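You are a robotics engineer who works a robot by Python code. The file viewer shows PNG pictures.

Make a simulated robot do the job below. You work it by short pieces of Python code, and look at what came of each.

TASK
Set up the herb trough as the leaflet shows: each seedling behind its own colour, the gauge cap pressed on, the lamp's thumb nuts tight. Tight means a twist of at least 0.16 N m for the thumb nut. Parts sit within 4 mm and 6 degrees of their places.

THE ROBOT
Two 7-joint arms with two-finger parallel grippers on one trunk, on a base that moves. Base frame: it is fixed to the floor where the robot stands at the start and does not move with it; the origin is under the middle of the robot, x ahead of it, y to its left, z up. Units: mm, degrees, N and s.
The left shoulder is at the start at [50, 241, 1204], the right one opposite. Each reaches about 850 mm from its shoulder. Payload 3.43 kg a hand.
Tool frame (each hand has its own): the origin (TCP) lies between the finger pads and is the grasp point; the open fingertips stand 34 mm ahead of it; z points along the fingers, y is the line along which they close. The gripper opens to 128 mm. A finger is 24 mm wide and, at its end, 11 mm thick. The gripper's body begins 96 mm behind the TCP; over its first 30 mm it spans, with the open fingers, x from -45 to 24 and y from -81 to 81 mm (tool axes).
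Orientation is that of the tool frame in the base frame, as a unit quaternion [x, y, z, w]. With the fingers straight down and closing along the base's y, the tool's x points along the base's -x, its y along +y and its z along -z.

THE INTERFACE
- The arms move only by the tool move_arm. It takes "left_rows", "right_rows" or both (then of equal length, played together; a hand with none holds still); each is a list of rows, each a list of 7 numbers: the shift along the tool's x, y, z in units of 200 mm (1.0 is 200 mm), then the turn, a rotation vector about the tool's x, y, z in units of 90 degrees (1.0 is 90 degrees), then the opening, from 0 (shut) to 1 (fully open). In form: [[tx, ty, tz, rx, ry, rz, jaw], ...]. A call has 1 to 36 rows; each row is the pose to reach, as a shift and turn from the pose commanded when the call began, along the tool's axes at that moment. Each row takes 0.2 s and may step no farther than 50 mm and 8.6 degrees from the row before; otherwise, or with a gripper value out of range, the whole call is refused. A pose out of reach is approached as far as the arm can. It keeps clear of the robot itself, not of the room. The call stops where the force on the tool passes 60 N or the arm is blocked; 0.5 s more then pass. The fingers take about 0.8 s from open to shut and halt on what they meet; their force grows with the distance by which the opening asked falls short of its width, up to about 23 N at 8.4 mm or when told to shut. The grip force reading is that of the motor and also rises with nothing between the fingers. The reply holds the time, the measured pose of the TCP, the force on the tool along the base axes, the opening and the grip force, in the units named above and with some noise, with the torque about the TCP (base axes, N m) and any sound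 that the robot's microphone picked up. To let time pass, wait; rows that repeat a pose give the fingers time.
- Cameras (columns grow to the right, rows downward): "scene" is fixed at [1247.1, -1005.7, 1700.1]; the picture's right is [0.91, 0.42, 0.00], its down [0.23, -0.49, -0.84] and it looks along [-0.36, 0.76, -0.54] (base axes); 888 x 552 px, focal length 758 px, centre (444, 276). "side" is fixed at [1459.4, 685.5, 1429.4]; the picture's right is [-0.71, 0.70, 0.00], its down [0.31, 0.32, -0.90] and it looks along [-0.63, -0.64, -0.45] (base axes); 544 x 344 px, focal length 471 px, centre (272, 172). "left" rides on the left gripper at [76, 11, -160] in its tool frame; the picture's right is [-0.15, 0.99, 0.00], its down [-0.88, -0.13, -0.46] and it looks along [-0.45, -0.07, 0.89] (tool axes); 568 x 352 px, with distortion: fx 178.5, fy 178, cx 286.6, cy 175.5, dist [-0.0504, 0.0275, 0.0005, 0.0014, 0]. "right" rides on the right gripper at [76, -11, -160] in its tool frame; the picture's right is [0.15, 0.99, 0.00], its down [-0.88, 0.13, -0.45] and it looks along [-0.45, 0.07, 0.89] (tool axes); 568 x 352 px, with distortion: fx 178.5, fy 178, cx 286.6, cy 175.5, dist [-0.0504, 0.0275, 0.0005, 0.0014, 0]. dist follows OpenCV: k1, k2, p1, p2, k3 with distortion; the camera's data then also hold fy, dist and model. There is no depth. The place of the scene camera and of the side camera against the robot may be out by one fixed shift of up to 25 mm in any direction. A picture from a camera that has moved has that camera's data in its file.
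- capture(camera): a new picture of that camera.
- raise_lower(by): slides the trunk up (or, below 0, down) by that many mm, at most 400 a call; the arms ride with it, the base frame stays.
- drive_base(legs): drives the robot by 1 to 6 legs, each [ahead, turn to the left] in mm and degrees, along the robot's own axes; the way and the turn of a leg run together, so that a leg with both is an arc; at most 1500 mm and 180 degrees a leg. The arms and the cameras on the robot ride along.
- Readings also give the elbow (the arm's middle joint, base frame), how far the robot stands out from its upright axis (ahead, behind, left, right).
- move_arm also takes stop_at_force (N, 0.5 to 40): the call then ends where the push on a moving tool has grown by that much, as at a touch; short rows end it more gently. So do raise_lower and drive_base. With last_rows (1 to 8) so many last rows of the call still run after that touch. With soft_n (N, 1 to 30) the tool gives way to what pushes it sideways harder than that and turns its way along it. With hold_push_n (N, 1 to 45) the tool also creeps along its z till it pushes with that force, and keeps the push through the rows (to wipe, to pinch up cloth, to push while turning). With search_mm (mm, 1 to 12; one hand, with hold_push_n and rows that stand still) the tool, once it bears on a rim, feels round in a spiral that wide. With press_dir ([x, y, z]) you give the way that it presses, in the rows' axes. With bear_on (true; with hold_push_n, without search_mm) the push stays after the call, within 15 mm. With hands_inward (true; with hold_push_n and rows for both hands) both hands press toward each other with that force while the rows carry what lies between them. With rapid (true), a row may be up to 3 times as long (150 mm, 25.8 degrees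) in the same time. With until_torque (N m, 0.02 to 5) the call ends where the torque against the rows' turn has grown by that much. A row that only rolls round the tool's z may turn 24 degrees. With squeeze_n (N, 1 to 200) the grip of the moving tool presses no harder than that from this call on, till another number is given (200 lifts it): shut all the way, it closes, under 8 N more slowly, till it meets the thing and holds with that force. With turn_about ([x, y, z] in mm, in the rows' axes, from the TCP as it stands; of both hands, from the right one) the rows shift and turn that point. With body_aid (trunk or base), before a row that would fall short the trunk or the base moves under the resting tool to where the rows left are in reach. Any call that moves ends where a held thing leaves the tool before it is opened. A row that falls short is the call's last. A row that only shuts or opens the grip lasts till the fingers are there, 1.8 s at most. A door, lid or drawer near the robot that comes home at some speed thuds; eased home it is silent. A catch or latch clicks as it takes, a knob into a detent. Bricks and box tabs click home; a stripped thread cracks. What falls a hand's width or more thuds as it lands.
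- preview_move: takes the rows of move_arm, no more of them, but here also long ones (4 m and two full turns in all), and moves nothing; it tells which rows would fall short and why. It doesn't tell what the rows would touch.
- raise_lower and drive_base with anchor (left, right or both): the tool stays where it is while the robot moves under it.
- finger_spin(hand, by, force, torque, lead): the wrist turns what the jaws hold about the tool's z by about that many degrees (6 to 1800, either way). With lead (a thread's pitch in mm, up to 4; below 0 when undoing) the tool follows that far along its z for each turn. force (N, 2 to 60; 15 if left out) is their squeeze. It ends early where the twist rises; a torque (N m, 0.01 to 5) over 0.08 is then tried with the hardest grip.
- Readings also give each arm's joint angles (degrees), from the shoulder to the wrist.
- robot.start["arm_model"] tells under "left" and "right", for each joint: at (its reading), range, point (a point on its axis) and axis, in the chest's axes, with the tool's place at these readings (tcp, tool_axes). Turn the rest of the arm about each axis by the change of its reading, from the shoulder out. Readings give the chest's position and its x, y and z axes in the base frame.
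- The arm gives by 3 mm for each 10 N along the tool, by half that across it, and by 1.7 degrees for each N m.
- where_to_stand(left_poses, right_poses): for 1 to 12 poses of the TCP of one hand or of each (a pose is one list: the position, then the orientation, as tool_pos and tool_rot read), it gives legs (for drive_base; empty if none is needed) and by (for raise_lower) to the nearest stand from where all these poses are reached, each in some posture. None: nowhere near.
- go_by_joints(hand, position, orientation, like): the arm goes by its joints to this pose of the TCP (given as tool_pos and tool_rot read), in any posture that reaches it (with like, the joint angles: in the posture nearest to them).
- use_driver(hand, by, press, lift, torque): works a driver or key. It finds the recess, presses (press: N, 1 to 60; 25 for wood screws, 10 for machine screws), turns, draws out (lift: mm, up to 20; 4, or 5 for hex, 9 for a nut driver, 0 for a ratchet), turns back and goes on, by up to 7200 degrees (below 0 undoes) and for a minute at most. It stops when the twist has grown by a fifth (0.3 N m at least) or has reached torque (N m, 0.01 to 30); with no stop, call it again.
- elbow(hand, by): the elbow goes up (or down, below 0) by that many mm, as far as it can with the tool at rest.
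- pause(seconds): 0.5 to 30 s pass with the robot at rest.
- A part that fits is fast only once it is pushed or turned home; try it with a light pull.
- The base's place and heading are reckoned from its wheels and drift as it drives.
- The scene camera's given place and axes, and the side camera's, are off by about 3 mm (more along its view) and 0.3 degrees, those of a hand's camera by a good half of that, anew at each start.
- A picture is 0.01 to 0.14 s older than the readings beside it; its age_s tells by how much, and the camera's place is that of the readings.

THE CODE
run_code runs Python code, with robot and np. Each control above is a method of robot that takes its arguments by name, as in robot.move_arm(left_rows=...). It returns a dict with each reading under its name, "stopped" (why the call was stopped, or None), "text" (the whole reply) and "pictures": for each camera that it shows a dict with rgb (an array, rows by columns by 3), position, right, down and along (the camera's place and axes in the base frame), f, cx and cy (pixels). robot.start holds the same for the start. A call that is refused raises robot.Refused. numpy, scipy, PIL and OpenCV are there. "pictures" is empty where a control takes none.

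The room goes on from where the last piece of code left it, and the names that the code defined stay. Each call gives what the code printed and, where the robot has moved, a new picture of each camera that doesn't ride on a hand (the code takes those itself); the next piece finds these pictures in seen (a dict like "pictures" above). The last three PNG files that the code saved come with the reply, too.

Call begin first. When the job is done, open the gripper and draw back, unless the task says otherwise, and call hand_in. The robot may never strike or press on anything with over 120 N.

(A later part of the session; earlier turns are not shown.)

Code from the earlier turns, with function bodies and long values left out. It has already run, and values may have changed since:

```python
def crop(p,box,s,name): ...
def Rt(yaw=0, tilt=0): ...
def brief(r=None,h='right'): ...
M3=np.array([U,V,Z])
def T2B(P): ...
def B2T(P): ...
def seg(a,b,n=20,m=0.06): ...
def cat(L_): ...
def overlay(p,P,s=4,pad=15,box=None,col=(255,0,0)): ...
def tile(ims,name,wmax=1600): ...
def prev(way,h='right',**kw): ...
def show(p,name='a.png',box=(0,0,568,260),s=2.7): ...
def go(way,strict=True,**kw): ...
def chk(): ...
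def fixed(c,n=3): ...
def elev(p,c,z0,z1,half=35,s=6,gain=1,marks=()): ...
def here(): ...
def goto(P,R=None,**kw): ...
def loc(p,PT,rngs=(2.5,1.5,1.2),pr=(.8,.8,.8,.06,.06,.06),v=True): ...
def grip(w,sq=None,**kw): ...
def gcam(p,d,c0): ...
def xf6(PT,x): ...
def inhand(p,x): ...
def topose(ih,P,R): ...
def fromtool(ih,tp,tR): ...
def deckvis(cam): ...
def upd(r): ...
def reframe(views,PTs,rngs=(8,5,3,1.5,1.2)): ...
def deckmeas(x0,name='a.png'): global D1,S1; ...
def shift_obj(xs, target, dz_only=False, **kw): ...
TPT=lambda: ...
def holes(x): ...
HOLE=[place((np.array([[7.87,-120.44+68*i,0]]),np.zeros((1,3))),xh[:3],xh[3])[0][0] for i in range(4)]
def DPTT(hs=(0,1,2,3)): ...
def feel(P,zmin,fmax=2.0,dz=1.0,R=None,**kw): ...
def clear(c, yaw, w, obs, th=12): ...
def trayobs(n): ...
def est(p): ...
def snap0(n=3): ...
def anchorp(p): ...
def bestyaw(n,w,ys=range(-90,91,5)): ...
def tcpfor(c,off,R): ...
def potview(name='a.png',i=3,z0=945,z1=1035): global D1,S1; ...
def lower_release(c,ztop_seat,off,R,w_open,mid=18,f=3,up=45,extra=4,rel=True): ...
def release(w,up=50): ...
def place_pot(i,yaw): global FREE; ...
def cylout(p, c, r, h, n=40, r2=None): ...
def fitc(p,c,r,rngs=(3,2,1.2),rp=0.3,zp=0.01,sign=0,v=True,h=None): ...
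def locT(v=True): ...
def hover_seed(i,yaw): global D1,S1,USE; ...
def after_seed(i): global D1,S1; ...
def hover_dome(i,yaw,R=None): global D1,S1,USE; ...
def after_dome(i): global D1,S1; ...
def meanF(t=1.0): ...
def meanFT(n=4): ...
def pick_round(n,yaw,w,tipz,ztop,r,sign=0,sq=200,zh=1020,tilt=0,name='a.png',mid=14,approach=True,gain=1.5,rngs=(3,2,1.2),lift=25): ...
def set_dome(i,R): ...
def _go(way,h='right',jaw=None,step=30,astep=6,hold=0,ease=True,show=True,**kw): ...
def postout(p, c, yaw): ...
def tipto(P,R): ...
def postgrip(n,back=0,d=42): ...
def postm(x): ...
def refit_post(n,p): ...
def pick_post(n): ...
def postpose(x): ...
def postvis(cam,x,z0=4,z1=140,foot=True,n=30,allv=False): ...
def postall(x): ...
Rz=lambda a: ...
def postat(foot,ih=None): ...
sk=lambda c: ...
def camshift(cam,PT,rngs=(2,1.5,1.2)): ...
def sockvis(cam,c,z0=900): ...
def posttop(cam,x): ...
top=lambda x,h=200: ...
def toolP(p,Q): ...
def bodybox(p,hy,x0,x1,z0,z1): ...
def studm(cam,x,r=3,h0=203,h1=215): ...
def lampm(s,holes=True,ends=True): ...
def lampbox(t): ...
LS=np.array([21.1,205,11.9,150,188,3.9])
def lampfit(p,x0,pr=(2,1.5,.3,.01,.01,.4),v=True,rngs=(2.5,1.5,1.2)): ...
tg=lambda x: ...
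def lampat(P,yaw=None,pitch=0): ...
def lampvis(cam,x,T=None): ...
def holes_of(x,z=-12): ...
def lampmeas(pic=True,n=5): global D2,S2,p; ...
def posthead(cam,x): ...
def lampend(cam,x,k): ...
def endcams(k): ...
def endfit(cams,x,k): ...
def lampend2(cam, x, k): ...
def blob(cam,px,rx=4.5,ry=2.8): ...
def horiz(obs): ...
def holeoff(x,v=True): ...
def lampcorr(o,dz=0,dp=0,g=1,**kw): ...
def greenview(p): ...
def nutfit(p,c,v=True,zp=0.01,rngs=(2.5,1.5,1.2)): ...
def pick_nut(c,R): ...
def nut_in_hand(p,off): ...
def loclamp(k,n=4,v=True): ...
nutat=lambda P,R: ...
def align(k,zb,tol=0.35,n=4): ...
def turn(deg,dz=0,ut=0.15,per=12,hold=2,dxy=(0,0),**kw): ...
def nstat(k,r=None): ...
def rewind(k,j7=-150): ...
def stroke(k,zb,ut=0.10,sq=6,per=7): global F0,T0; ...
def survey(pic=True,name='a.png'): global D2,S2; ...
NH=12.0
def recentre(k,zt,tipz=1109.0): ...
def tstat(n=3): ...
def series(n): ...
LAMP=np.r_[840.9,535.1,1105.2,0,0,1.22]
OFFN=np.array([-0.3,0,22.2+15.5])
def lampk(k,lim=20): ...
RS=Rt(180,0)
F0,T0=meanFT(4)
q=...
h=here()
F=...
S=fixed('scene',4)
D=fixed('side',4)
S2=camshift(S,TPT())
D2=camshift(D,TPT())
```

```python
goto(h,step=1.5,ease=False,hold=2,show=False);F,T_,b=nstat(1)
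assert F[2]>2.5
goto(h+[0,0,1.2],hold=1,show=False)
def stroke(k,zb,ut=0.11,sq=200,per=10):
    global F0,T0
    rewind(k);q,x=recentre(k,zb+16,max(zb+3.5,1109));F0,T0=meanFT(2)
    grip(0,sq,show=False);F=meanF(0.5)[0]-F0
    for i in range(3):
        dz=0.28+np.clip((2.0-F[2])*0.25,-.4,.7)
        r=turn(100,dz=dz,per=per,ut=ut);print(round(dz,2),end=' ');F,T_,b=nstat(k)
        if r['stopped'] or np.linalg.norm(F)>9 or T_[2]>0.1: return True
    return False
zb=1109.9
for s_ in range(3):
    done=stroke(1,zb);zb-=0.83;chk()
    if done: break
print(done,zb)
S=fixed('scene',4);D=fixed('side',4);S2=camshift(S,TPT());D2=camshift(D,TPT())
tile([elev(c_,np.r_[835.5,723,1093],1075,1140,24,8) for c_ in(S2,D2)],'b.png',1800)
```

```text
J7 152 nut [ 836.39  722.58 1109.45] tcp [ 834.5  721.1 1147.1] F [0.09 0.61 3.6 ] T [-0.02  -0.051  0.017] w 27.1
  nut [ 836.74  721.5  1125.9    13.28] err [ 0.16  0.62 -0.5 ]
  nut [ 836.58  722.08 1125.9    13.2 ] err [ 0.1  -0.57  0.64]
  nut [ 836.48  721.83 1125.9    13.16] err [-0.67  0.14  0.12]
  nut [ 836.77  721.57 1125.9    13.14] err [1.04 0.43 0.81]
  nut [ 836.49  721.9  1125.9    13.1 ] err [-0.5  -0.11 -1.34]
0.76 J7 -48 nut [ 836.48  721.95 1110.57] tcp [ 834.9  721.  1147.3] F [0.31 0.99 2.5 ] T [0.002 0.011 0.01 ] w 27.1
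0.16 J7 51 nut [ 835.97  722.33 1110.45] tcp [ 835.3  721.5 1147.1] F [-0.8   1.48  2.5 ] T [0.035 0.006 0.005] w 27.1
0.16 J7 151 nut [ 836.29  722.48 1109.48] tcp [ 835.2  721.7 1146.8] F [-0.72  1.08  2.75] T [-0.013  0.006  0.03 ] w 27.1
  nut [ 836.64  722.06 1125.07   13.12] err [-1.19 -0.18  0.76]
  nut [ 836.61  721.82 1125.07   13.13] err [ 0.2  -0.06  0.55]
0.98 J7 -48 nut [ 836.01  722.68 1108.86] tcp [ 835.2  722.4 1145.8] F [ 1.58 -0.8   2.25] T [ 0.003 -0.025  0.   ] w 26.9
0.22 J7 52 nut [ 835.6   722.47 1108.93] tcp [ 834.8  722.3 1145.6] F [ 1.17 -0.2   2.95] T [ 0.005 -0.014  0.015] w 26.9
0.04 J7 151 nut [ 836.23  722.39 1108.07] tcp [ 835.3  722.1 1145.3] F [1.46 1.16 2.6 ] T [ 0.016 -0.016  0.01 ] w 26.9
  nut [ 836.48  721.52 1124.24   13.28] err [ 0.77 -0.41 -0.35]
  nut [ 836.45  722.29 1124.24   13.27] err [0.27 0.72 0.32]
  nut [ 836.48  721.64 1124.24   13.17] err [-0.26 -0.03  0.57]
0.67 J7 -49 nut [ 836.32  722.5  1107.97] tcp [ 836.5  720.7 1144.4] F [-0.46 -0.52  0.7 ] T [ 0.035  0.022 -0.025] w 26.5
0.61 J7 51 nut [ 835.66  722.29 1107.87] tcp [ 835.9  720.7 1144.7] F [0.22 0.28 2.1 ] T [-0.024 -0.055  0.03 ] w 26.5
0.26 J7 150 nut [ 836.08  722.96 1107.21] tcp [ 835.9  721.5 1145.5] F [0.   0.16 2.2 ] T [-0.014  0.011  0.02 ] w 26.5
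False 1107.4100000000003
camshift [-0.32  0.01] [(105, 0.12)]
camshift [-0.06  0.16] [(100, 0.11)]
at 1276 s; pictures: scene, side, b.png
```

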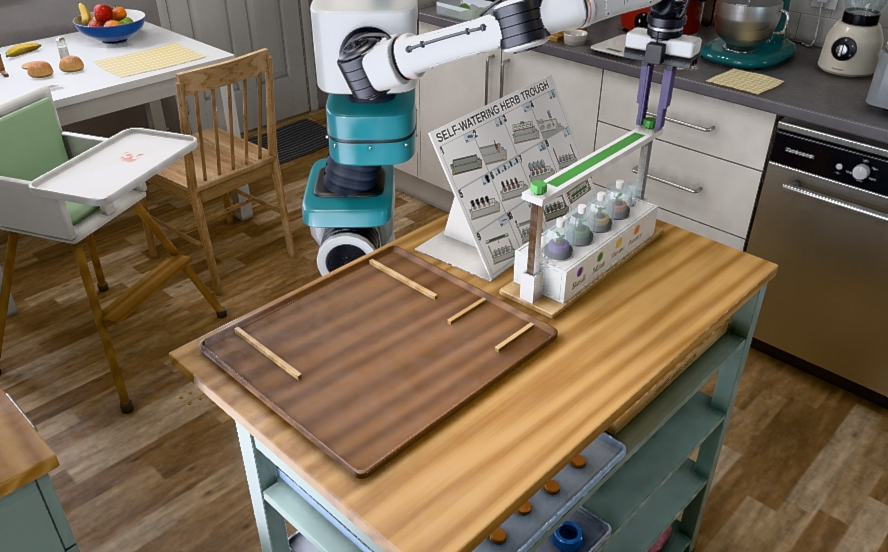

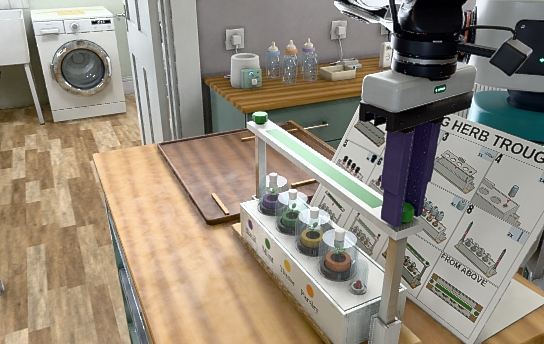

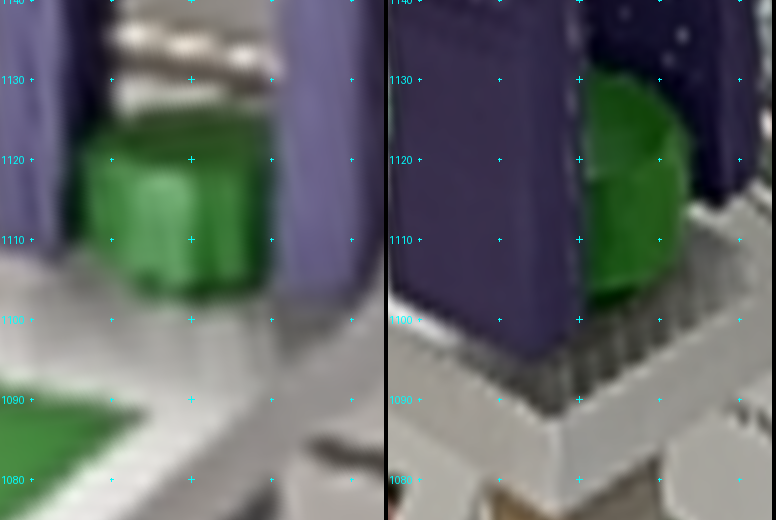

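```python
for s_ in range(3):
    done=stroke(1,zb,ut=0.11,per=(8,5,5)[s_]);zb=max(zb-0.83,1105.5);chk()
    if done: break
print(done,zb)
```

```text
nut [ 836.26  722.81 1123.41   13.2 ] err [ 0.05 -0.11  1.04]
  nut [ 836.09  722.97 1123.41   13.23] err [-0.14 -0.03  0.18]
0.79 J7 -49 nut [ 835.94  722.88 1106.64] tcp [ 836.5  721.3 1143.7] F [-0.23  0.71  3.35] T [ 0.022 -0.019 -0.02 ] w 27.1
-0.06 J7 50 nut [ 835.96  722.72 1107.05] tcp [ 836.6  722.6 1143.7] F [-0.29  0.9  -0.35] T [ 0.033 -0.005 -0.005] w 27.1
0.87 J7 150 nut [ 836.2   722.27 1106.03] tcp [ 836.4  722.2 1143.4] F [-0.85  0.99  3.15] T [ 0.004 -0.046 -0.03 ] w 27.1
  nut [ 836.57  722.52 1122.58   13.24] err [ 0.02 -0.37  0.45]
   > stopped in row 19 (right hand): the torque grew by the amount asked; the commanded pose is now the measured one
0.79 J7 -58 nut [ 836.34  722.48 1106.03] tcp [ 836.2  722.  1143.6] F [-0.68 -0.33  1.1 ] T [ 0.005  0.002 -0.045] w 26.5
True 1105.7500000000005
at 1311 s; pictures: scene, side
```

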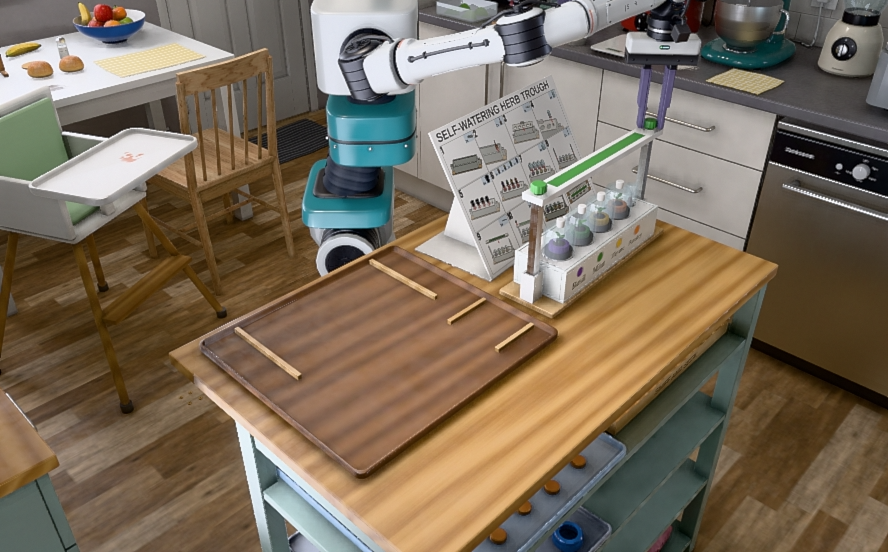

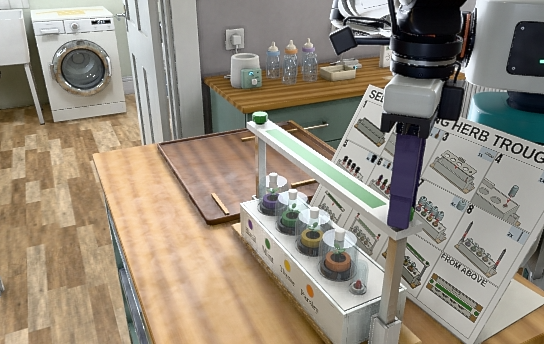

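```python
def tz(r): return round((B2T(r['right_torque'])-T0)[2],3)
for i in range(12):
    r=turn(9,dz=0.03,per=2.25,ut=None,hold=0);a=tz(r)
    r=turn(3,per=0.5,ut=None,hold=0);b=tz(r)
    r2=upd(robot.pause(seconds=0.5));print(r['right_joint angles'][6],'11 deg/s',a,' 2.5 deg/s',b,' rest',tz(r2),(B2T(r2['right_ft_force'])-F0).round(1),[l for l in r2['text'].split('\n') if 'heard' in l])
    if min(a,b)>0.26 or max(a,b)>0.34: break
```

```text
-46.4 11 deg/s 0.05  2.5 deg/s 0.13  rest 0.06 [1.7 0.4 0.6] []
-34.3 11 deg/s 0.13  2.5 deg/s 0.06  rest 0.07 [ 1.9 -2.7  0.8] []
-22.7 11 deg/s 0.12  2.5 deg/s 0.16  rest 0.09 [0.6 0.1 0.6] []
-10.4 11 deg/s 0.22  2.5 deg/s 0.12  rest 0.06 [ 0.9 -2.4  0.2] []
1.1 11 deg/s 0.2  2.5 deg/s 0.22  rest 0.11 [ 0.6 -2.4  0.5] []
12.9 11 deg/s 0.23  2.5 deg/s 0.26  rest 0.12 [ 1.2 -0.3  1. ] []
25.3 11 deg/s 0.27  2.5 deg/s 0.27  rest 0.11 [ 0.4 -0.6  0.4] []
at 1333 s; pictures: scene, side
```

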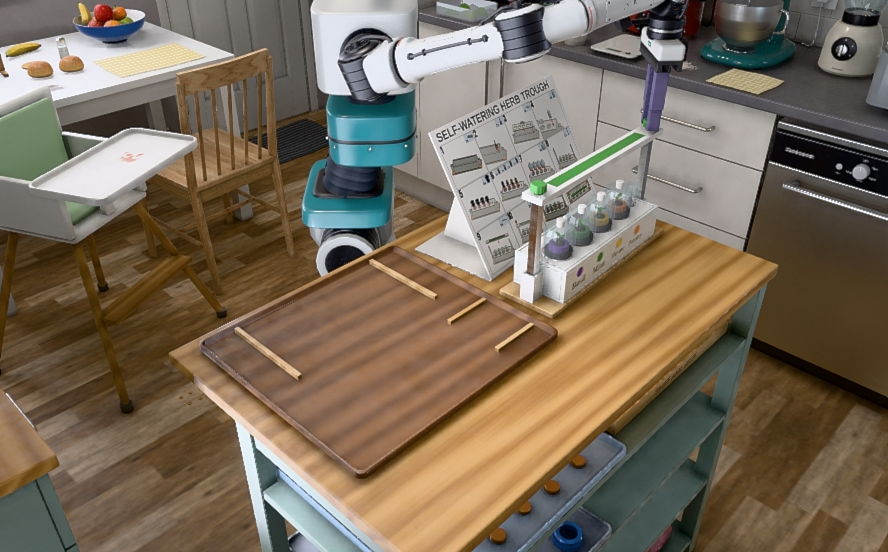

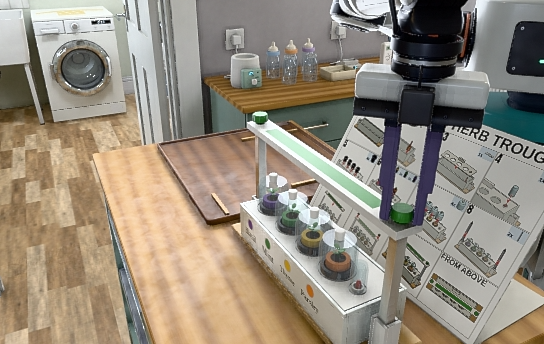

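```python
r=turn(12,dz=0.03,per=2,ut=None,hold=0);a=tz(r);r=turn(3,per=0.5,ut=None,hold=0);print(a,tz(r))
series(2)
grip(46,200);upd(robot.pause(seconds=1.0))
goto(here()+[0,0,40],step=8,hold=2)
o,x=survey()
```

```text
0.2 0.28
(1336.6, np.float64(0.14), 40.7) (1337.1, np.float64(0.1), 40.8) 
t=1338.2 uvz=[ 835.1  722.3 1143.5] yaw=29.4 z=[ 0.002  0.001 -1.   ] F=[0.2 1.3 0.1] T=[ 0.03 -0.   -0.01] w=45.7 gf=0.0 el=[ 714.  453. 1324.] q=[ 110.   24. -101.   50.  106. -100.   41.] chz=1227.8 stop=None
t=1341.1 uvz=[ 837.   720.7 1183.9] yaw=29.4 z=[ 0.002  0.001 -1.   ] F=[ 0.1 -0.3 -0.4] T=[ 0.03 -0.04 -0.03] w=45.7 gf=0.0 el=[ 702.  460. 1343.] q=[ 114.   21. -102.   43.  107. -104.   37.] chz=1227.4 stop=None
camshift [-0.19 -0.02] [(101, 0.1)]
camshift [-0.06  0.18] [(100, 0.1)]
R [845.76 346.36 893.2   -0.02   0.01   1.78] top [ 845.8   346.44 1099.2 ] [(58, 0.34), (55, 0.11)]
L [836.12 722.76 893.2   -0.14  -0.03   1.34] top [ 835.99  723.27 1099.2 ] [(54, 0.2), (56, 0.38)]
lamp [ 840.77  534.52 1104.4     0.06   -0.09    1.27] [(197, 0.39), (193, 0.32)]
hole -1 [844.93 347.68]
hole 1 [837.02 723.31]
at 1341 s; pictures: scene, side, a.png
```

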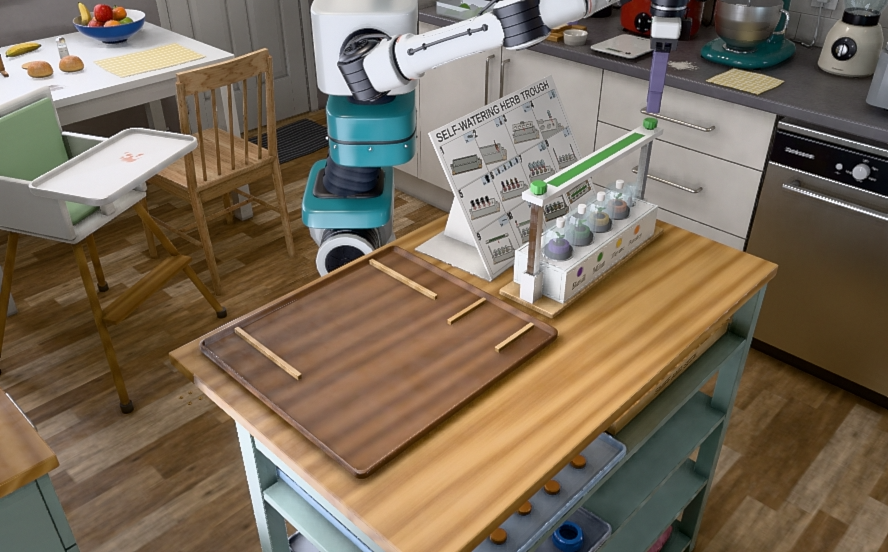

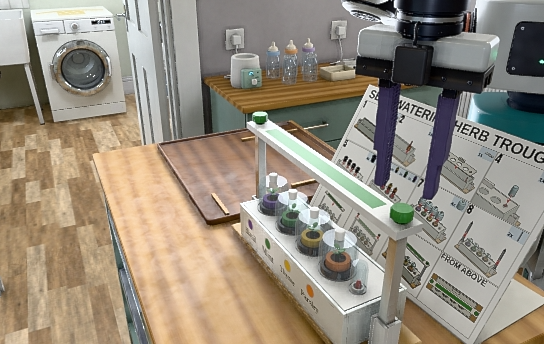

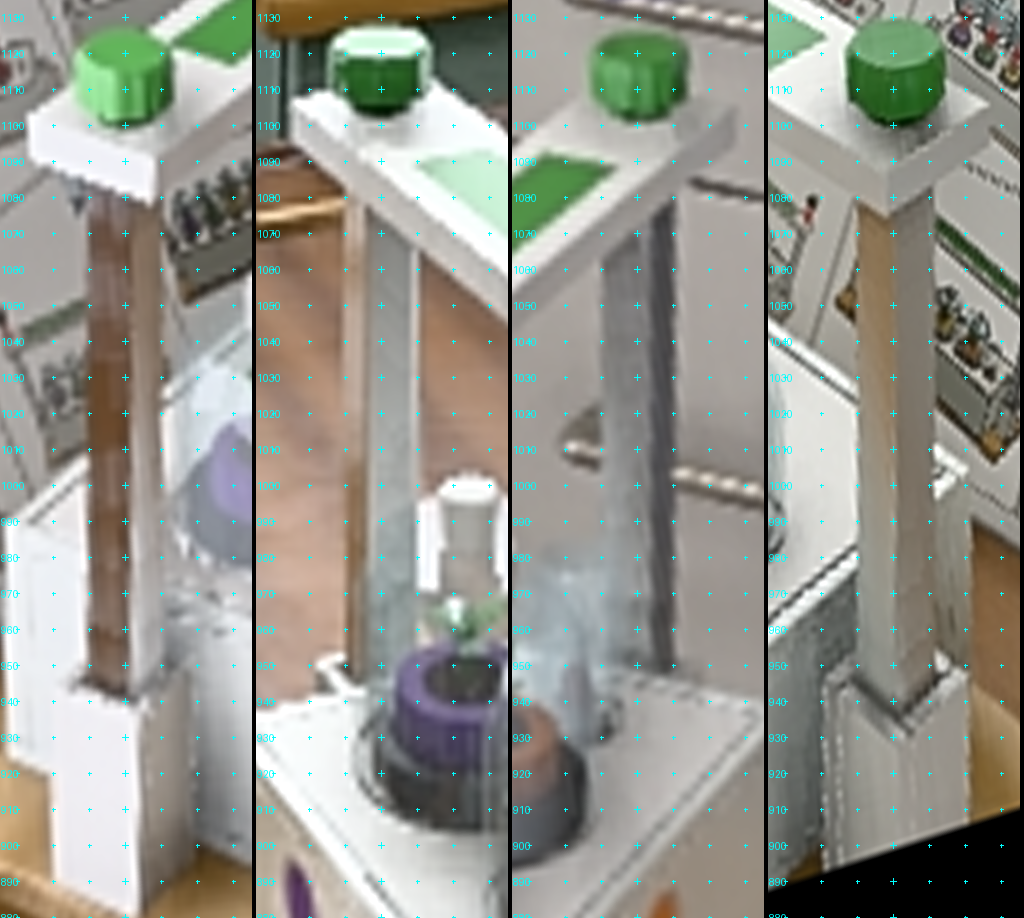

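```python
LAMP=np.r_[840.95,535.4,1105.2,0,0,1.22];STUD=np.r_[845.8,346.4,1111.2]
way=[(T2B((850,560,1182)),Rt(90,0)),(T2B((850,400,1178)),Rt(150,0))]
rr=prev(way+[(T2B((845.8,346.4,1170)),Rt(180,0)),(T2B((845.8,346.4,1143)),Rt(180,0))]);assert 'every row' in rr['text']
go(way,step=22,astep=7,hold=1);chk()
goto((845.8,346.4,1168),Rt(180,0),step=14,hold=2)
q,x=recentre(-1,1121.4)
overlay(q,cylout(q,x[:3],x[3],NH)[0],10,30).save('a.png')
```

```text
every row is in reach
t=1345.9 uvz=[ 852.3  399.7 1177.4] yaw=150.2 z=[ 0.001  0.008 -1.   ] F=[-0.1  0.2 -0.1] T=[-0.02 -0.02  0.  ] w=45.7 gf=0.0 el=[ 704.  172. 1278.] q=[ 130.   77. -102.   92.  100. -116.  -89.] chz=1225.0 stop=None
t=1347.8 uvz=[ 848.3  346.4 1168.1] yaw=180.5 z=[ 0.001  0.006 -1.   ] F=[ 0.6 -0.  -0.4] T=[ 0.01 -0.01 -0.03] w=45.7 gf=0.0 el=[ 677.  137. 1268.] q=[ 166.   84. -139.   95.   99. -116. -125.] chz=1227.8 stop=None
  nut [ 845.37  345.9  1121.4    13.24] err [ -3.87  -1.34 -24.98]
Traceback (most recent call last):
  File "code166", line 6, in <module>
    q,x=recentre(-1,1121.4)
        ~~~~~~~~^^^^^^^^^^^
  File "code143", line 8, in recentre
    assert np.linalg.norm(e[:2])<4
           ^^^^^^^^^^^^^^^^^^^^^^^
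AssertionError
at 1348 s; pictures: scene, side
```

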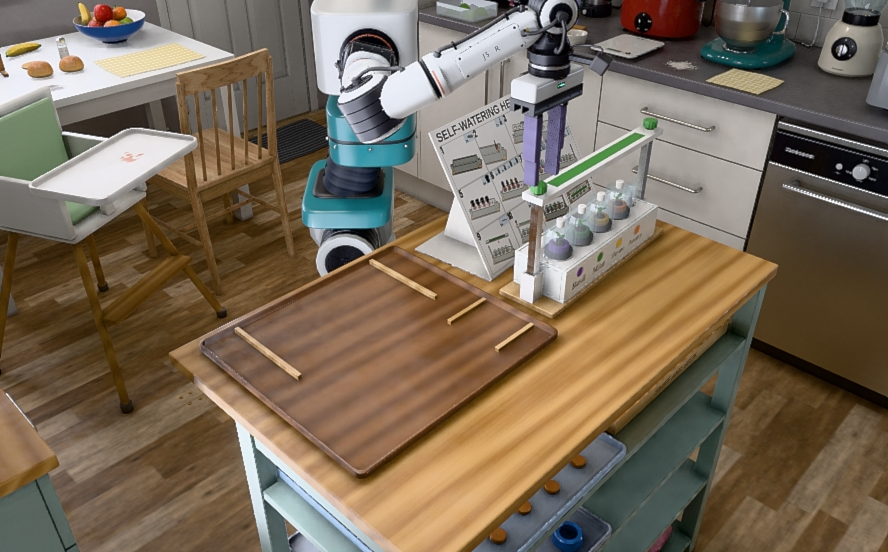

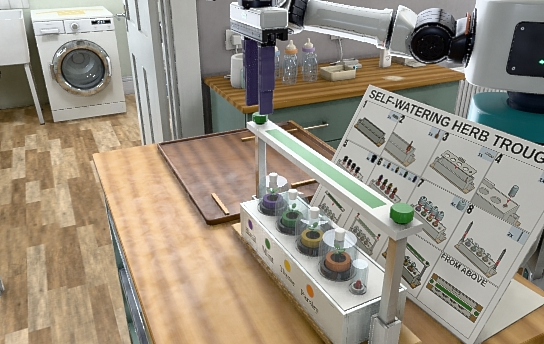

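```python
r=goto(here()+[-1.5,-1,-23],step=4,ease=False,hold=2,stop_at_force=3)
assert not r['stopped']
q,x=recentre(-1,1121.4);brief()
overlay(q,cylout(q,x[:3],x[3],NH)[0],10,30).save('a.png')
```

```text
t=1349.6 uvz=[ 847.2  344.9 1144.5] yaw=180.4 z=[ 0.001  0.006 -1.   ] F=[-0.1  0.1  0.4] T=[0.02 0.05 0.  ] w=45.7 gf=0.0 el=[ 679.  134. 1253.] q=[ 165.   87. -139.   98.   97. -115. -125.] chz=1227.8 stop=None
  nut [ 845.49  345.65 1121.4    13.27] err [-2.31 -0.05 -1.74]
  nut [ 845.66  345.92 1121.4    13.33] err [ 0.57  0.03 -0.2 ]
  nut [ 845.62  346.03 1121.4    13.29] err [ 0.26  0.29 -0.13]
t=1351.3 uvz=[ 844.2  344.7 1142.5] yaw=180.4 z=[ 0.001  0.006 -1.   ] F=[-0.7 -0.7  0.3] T=[ 0.01  0.   -0.01] w=45.7 gf=0.0 el=[ 678.  127. 1246.] q=[ 165.   88. -138.   99.   96. -115. -124.] chz=1227.8 stop=None
at 1351 s; pictures: scene, side, a.png
```

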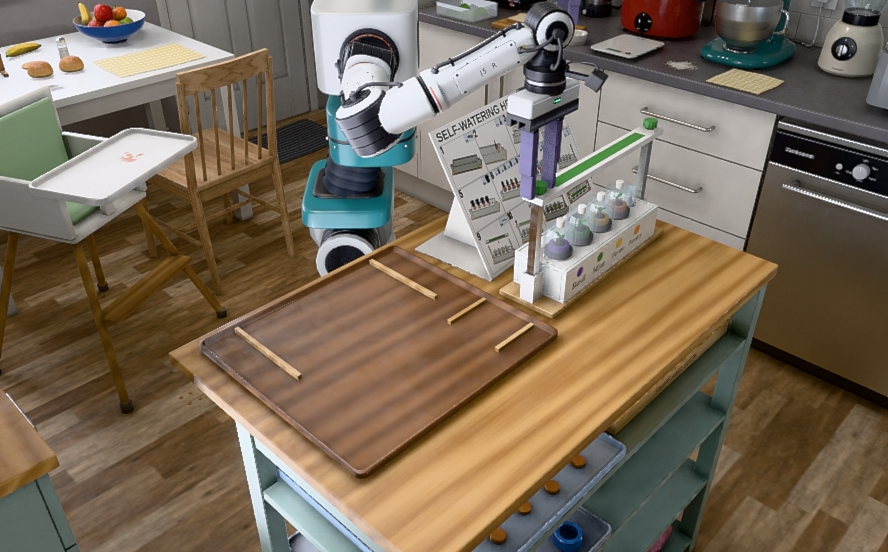

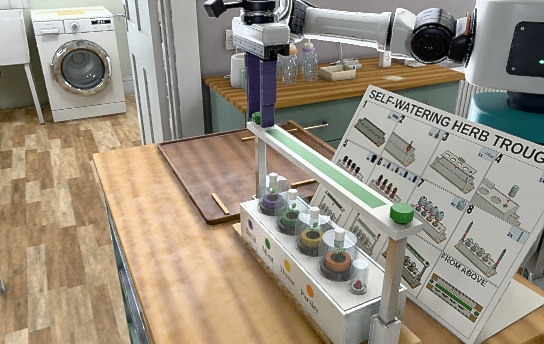

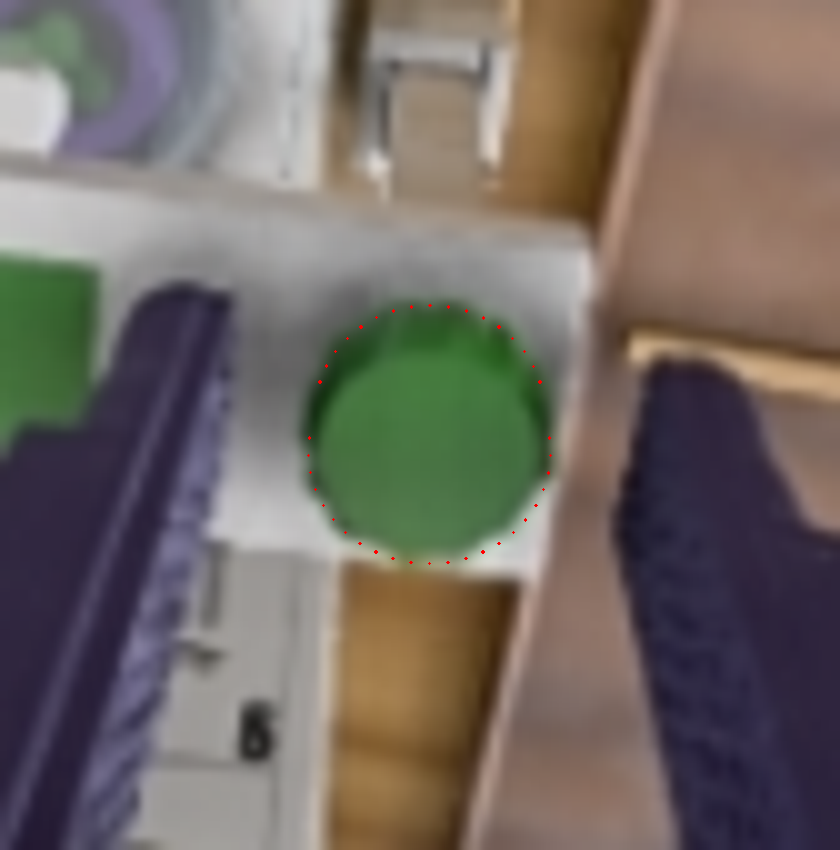

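```python
F0,T0=meanFT(4);grip(0,200,show=False)
for i in range(5):
    r=turn(1.2,per=0.6,ut=None,hold=0);a=tz(r);print(r['right_joint angles'][6],a,(B2T(r['right_ft_force'])-F0).round(1))
    if a>0.22: break
series(1)
grip(50,200);upd(robot.pause(seconds=0.5))
r=goto(here()+[8,0,26],step=6,hold=1,strict=False)
```

```text
-123.8 0.312 [0.1 1.3 0.2]
(1355.6, np.float64(0.172), -123.5) 
t=1356.7 uvz=[ 844.4  344.9 1142.5] yaw=179.2 z=[-0.001  0.004 -1.   ] F=[-1.3  0.   0. ] T=[ 0.02 -0.03 -0.02] w=49.8 gf=0.0 el=[ 678.  132. 1246.] q=[ 164.   88. -138.   99.   97. -115. -123.] chz=1227.8 stop=None
t=1358.9 uvz=[ 851.7  345.8 1167.7] yaw=179.2 z=[-0.001  0.004 -1.   ] F=[-0.2  0.2 -0.6] T=[ 0.01 -0.01  0.01] w=49.8 gf=0.0 el=[ 678.  139. 1270.] q=[ 164.   84. -137.   94.   99. -116. -125.] chz=1227.8 stop=None
at 1359 s; pictures: scene, side
```

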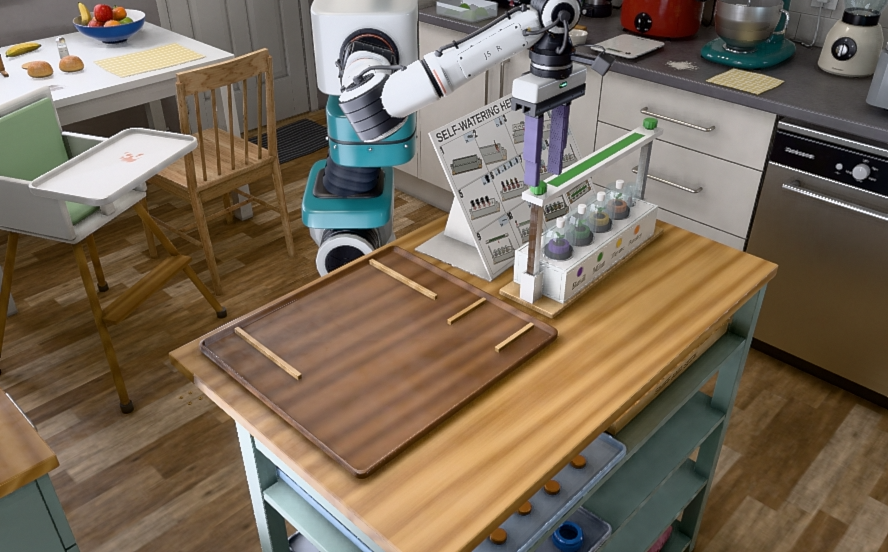

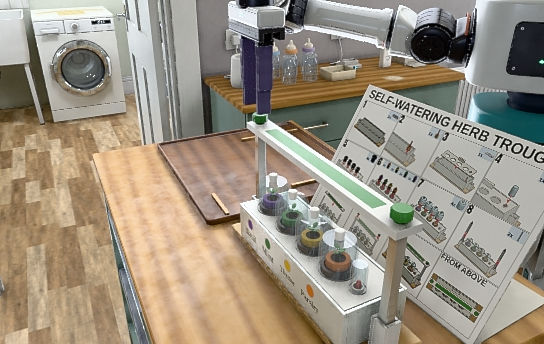

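```python
way=[(T2B((900,346,1175)),Rt(180,0)),(T2B((965,400,1172)),Rt(180,0)),(T2B((960,520,1160)),Rt(180,0))]
rr=prev(way);assert 'every row' in rr['text']
go(way,step=18,hold=2);chk()
p=snap0(5);p=loc(p,cat([TPT(),xf6(lampm(LS,holes=False),LAMP)]),rngs=(3,1.5,1.2),pr=(2,2,1.2,.1,.1,.15));show(p,'b.png',(60,0,520,230),3.3)
for i in range(4):
    x=fitc(p,np.r_[HOLE[i][:2]+[0,-1.5],1028.6],7.25,sign=1,rngs=(2,1.5,1.2),v=False);print('dome',i,(x[:2]-HOLE[i][:2]).round(1))
o,x=survey(False)
tile([crop(S2,(480,100,690,330),4,'a.png'),crop(D2,(225,95,445,344),3.7,'a.png')],'a.png',1800)
```

```text
every row is in reach
t=1363.6 uvz=[ 960.5  522.5 1157.9] yaw=180.3 z=[ 0.004 -0.001 -1.   ] F=[ 1.4 -1.  -0.3] T=[ 0.01 -0.01  0.01] w=49.8 gf=0.0 el=[ 734.  333. 1338.] q=[ 122.   45. -121.   48.  111.  -99. -136.] chz=1227.4 stop=None
loc [ 0.02 -0.02  0.4  -0.   -0.02 -0.03] [(81, 0.14)]
dome 0 [ 0.  -1.5]
dome 1 [-1.4 -1.6]
dome 2 [-1.7 -2. ]
dome 3 [ 0.  -1.5]
camshift [-0.09 -0.11] [(98, 0.09)]
camshift [-0.1   0.13] [(99, 0.11)]
R [845.63 346.39 893.2    0.03   0.03   1.79] top [ 845.75  346.28 1099.2 ] [(56, 0.32), (42, 0.16)]
L [836.12 722.76 893.2   -0.25   0.1    1.24] top [ 836.46  723.68 1099.2 ] [(34, 0.14), (55, 0.38)]
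lamp [ 840.76  534.13 1104.35   -0.02   -0.04    1.48] [(169, 0.34), (176, 0.3)]
hole -1 [844.2  348.79]
hole 1 [836.82 723.12]
at 1364 s; pictures: scene, side, b.png, a.png
```

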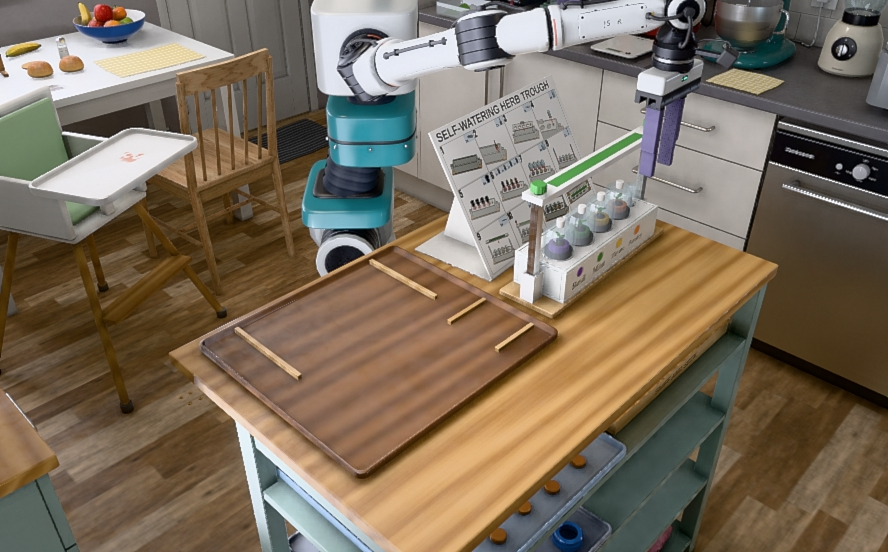

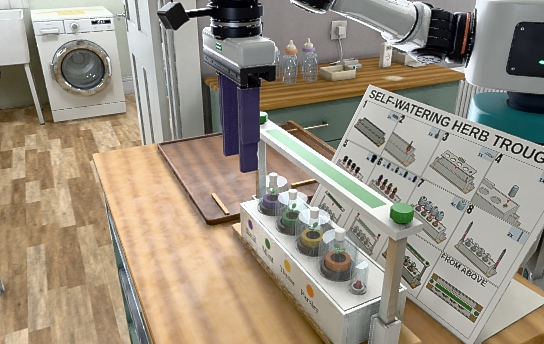

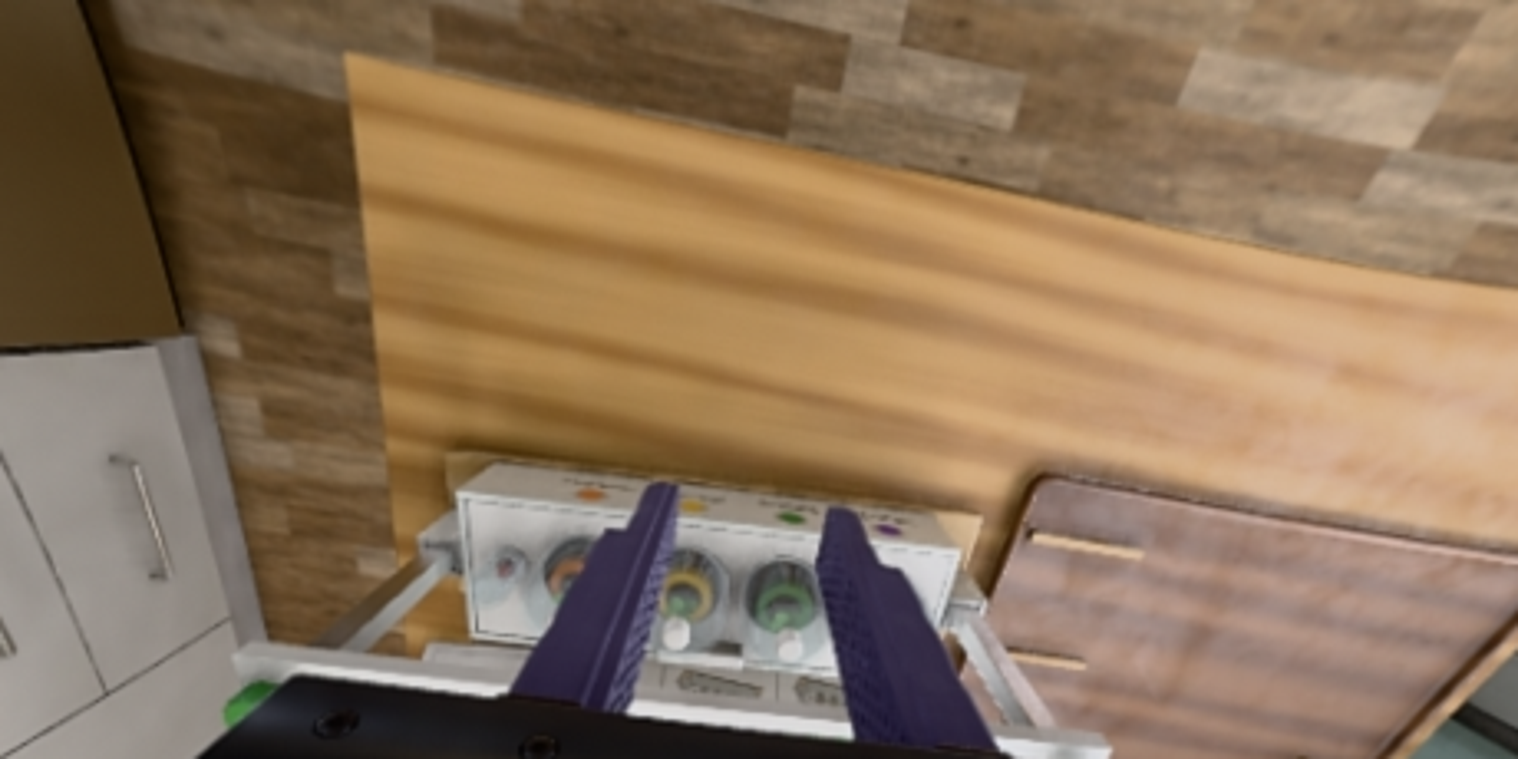

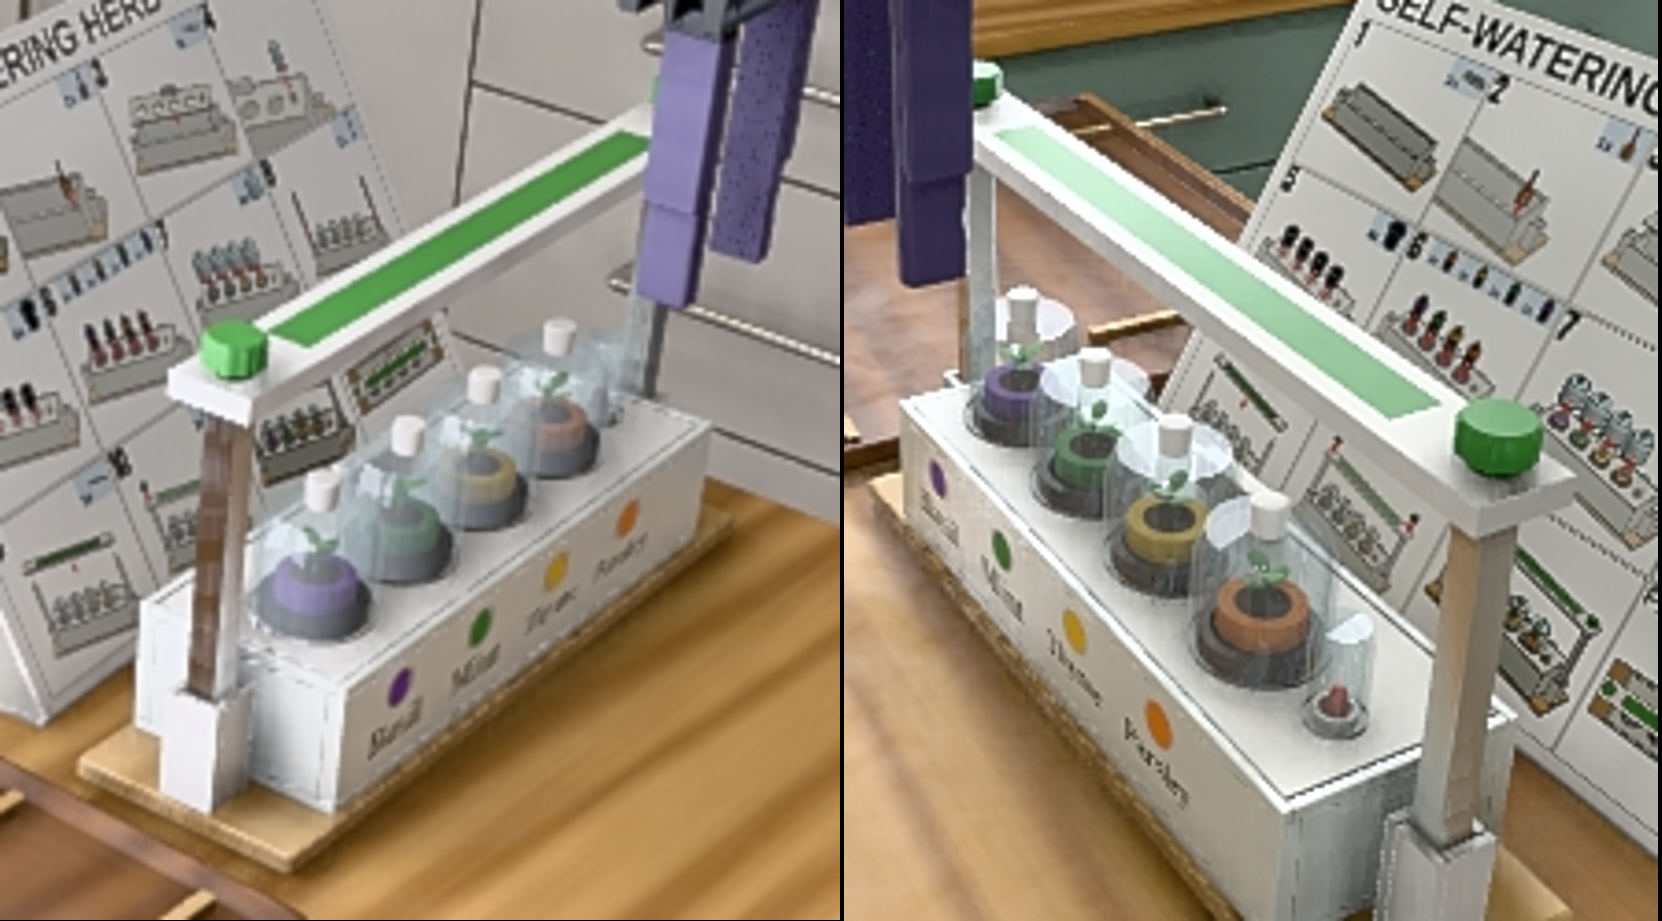

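```python
way=[(T2B((985,330,1165)),Rt(150,0)),(T2B((975,200,1110)),Rt(110,0)),(T2B((900,40,1060)),Rt(70,0))]
rr=prev(way);assert 'every row' in rr['text']
go(way,step=25,astep=7,hold=1)
grip(128,200);r=upd(robot.pause(seconds=3));brief()
o,x=survey(False)
tile([crop(S2,(480,100,690,330),4,'a.png'),crop(D2,(225,95,445,344),3.7,'a.png')],'a.png',1800)
```

```text
every row is in reach
t=1369.7 uvz=[ 905.6   40.9 1058.2] yaw=70.4 z=[ 0.004  0.004 -1.   ] F=[0.1 0.4 0. ] T=[ 0.02 -0.03  0.  ] w=49.8 gf=0.1 el=[ 630.   90. 1183.] q=[ 132.  105.  -96.   59.   61. -113.  -77.] chz=1226.4 stop=None
t=1371.2 uvz=[ 905.6   40.9 1058. ] yaw=70.4 z=[ 0.004  0.004 -1.   ] F=[-0.1  0.3  0. ] T=[-0.01 -0.01  0.  ] w=127.6 gf=0.1 el=[ 630.   90. 1183.] q=[ 132.  105.  -96.   59.   61. -113.  -77.] chz=1226.4 stop=None
t=1374.2 uvz=[ 905.6   40.9 1058. ] yaw=70.4 z=[ 0.004  0.004 -1.   ] F=[-0.3  0.6 -0.4] T=[0.03 0.02 0.  ] w=127.6 gf=0.2 el=[ 630.   90. 1183.] q=[ 132.  105.  -96.   59.   61. -113.  -77.] chz=1226.4 stop=None
camshift [-0.17 -0.15] [(103, 0.13)]
camshift [-0.2   0.14] [(99, 0.1)]
R [845.7  346.35 893.2    0.09   0.02   1.81] top [ 845.78  346.02 1099.2 ] [(55, 0.33), (56, 0.09)]
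L [836.15 722.76 893.2   -0.1   -0.02   1.35] top [ 836.06  723.12 1099.2 ] [(59, 0.18), (56, 0.39)]
lamp [ 840.84  534.29 1104.48   -0.     -0.06    1.28] [(205, 0.38), (193, 0.3)]
hole -1 [844.99 347.55]
hole 1 [837.13 723.15]
at 1374 s; pictures: scene, side, a.png
```

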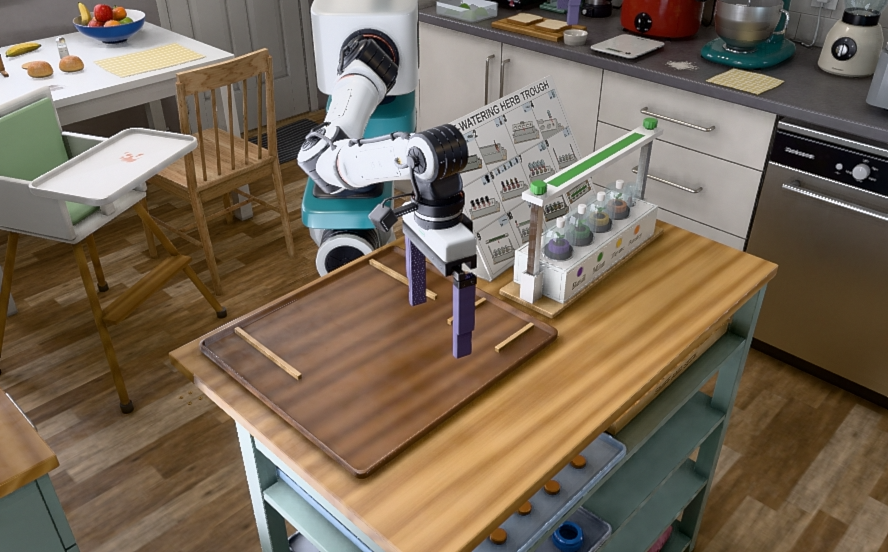

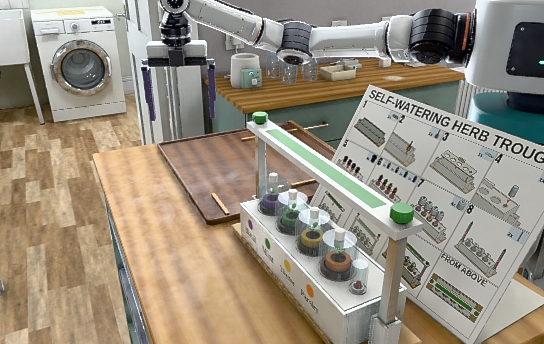

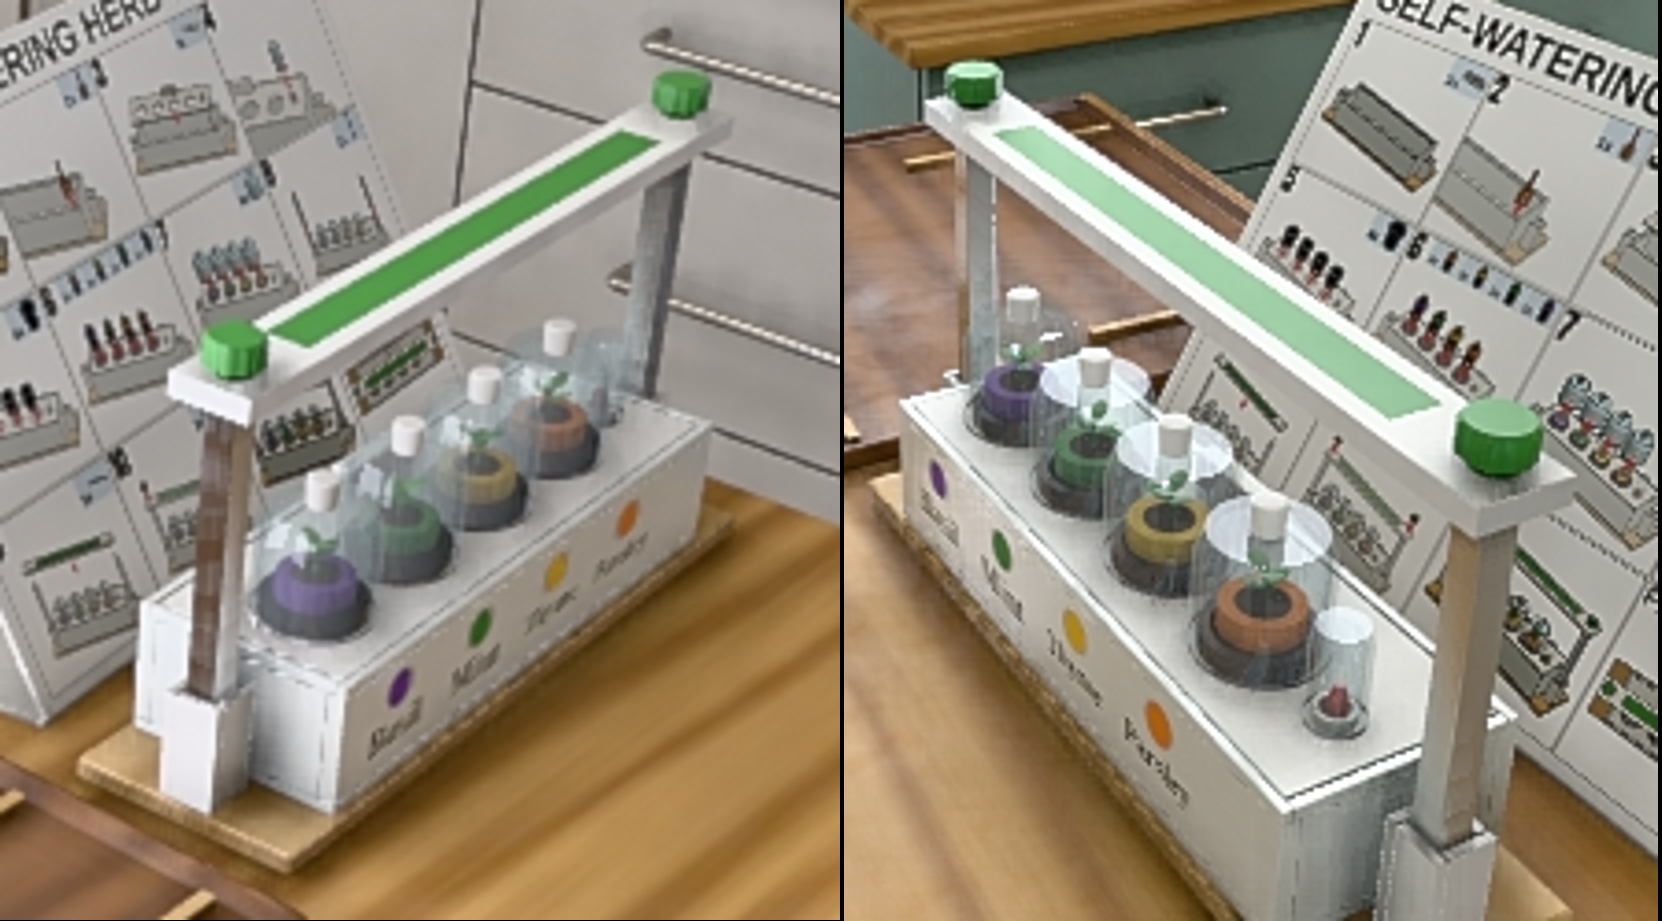

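Request:
hand_in()

```text
Handed in.
```

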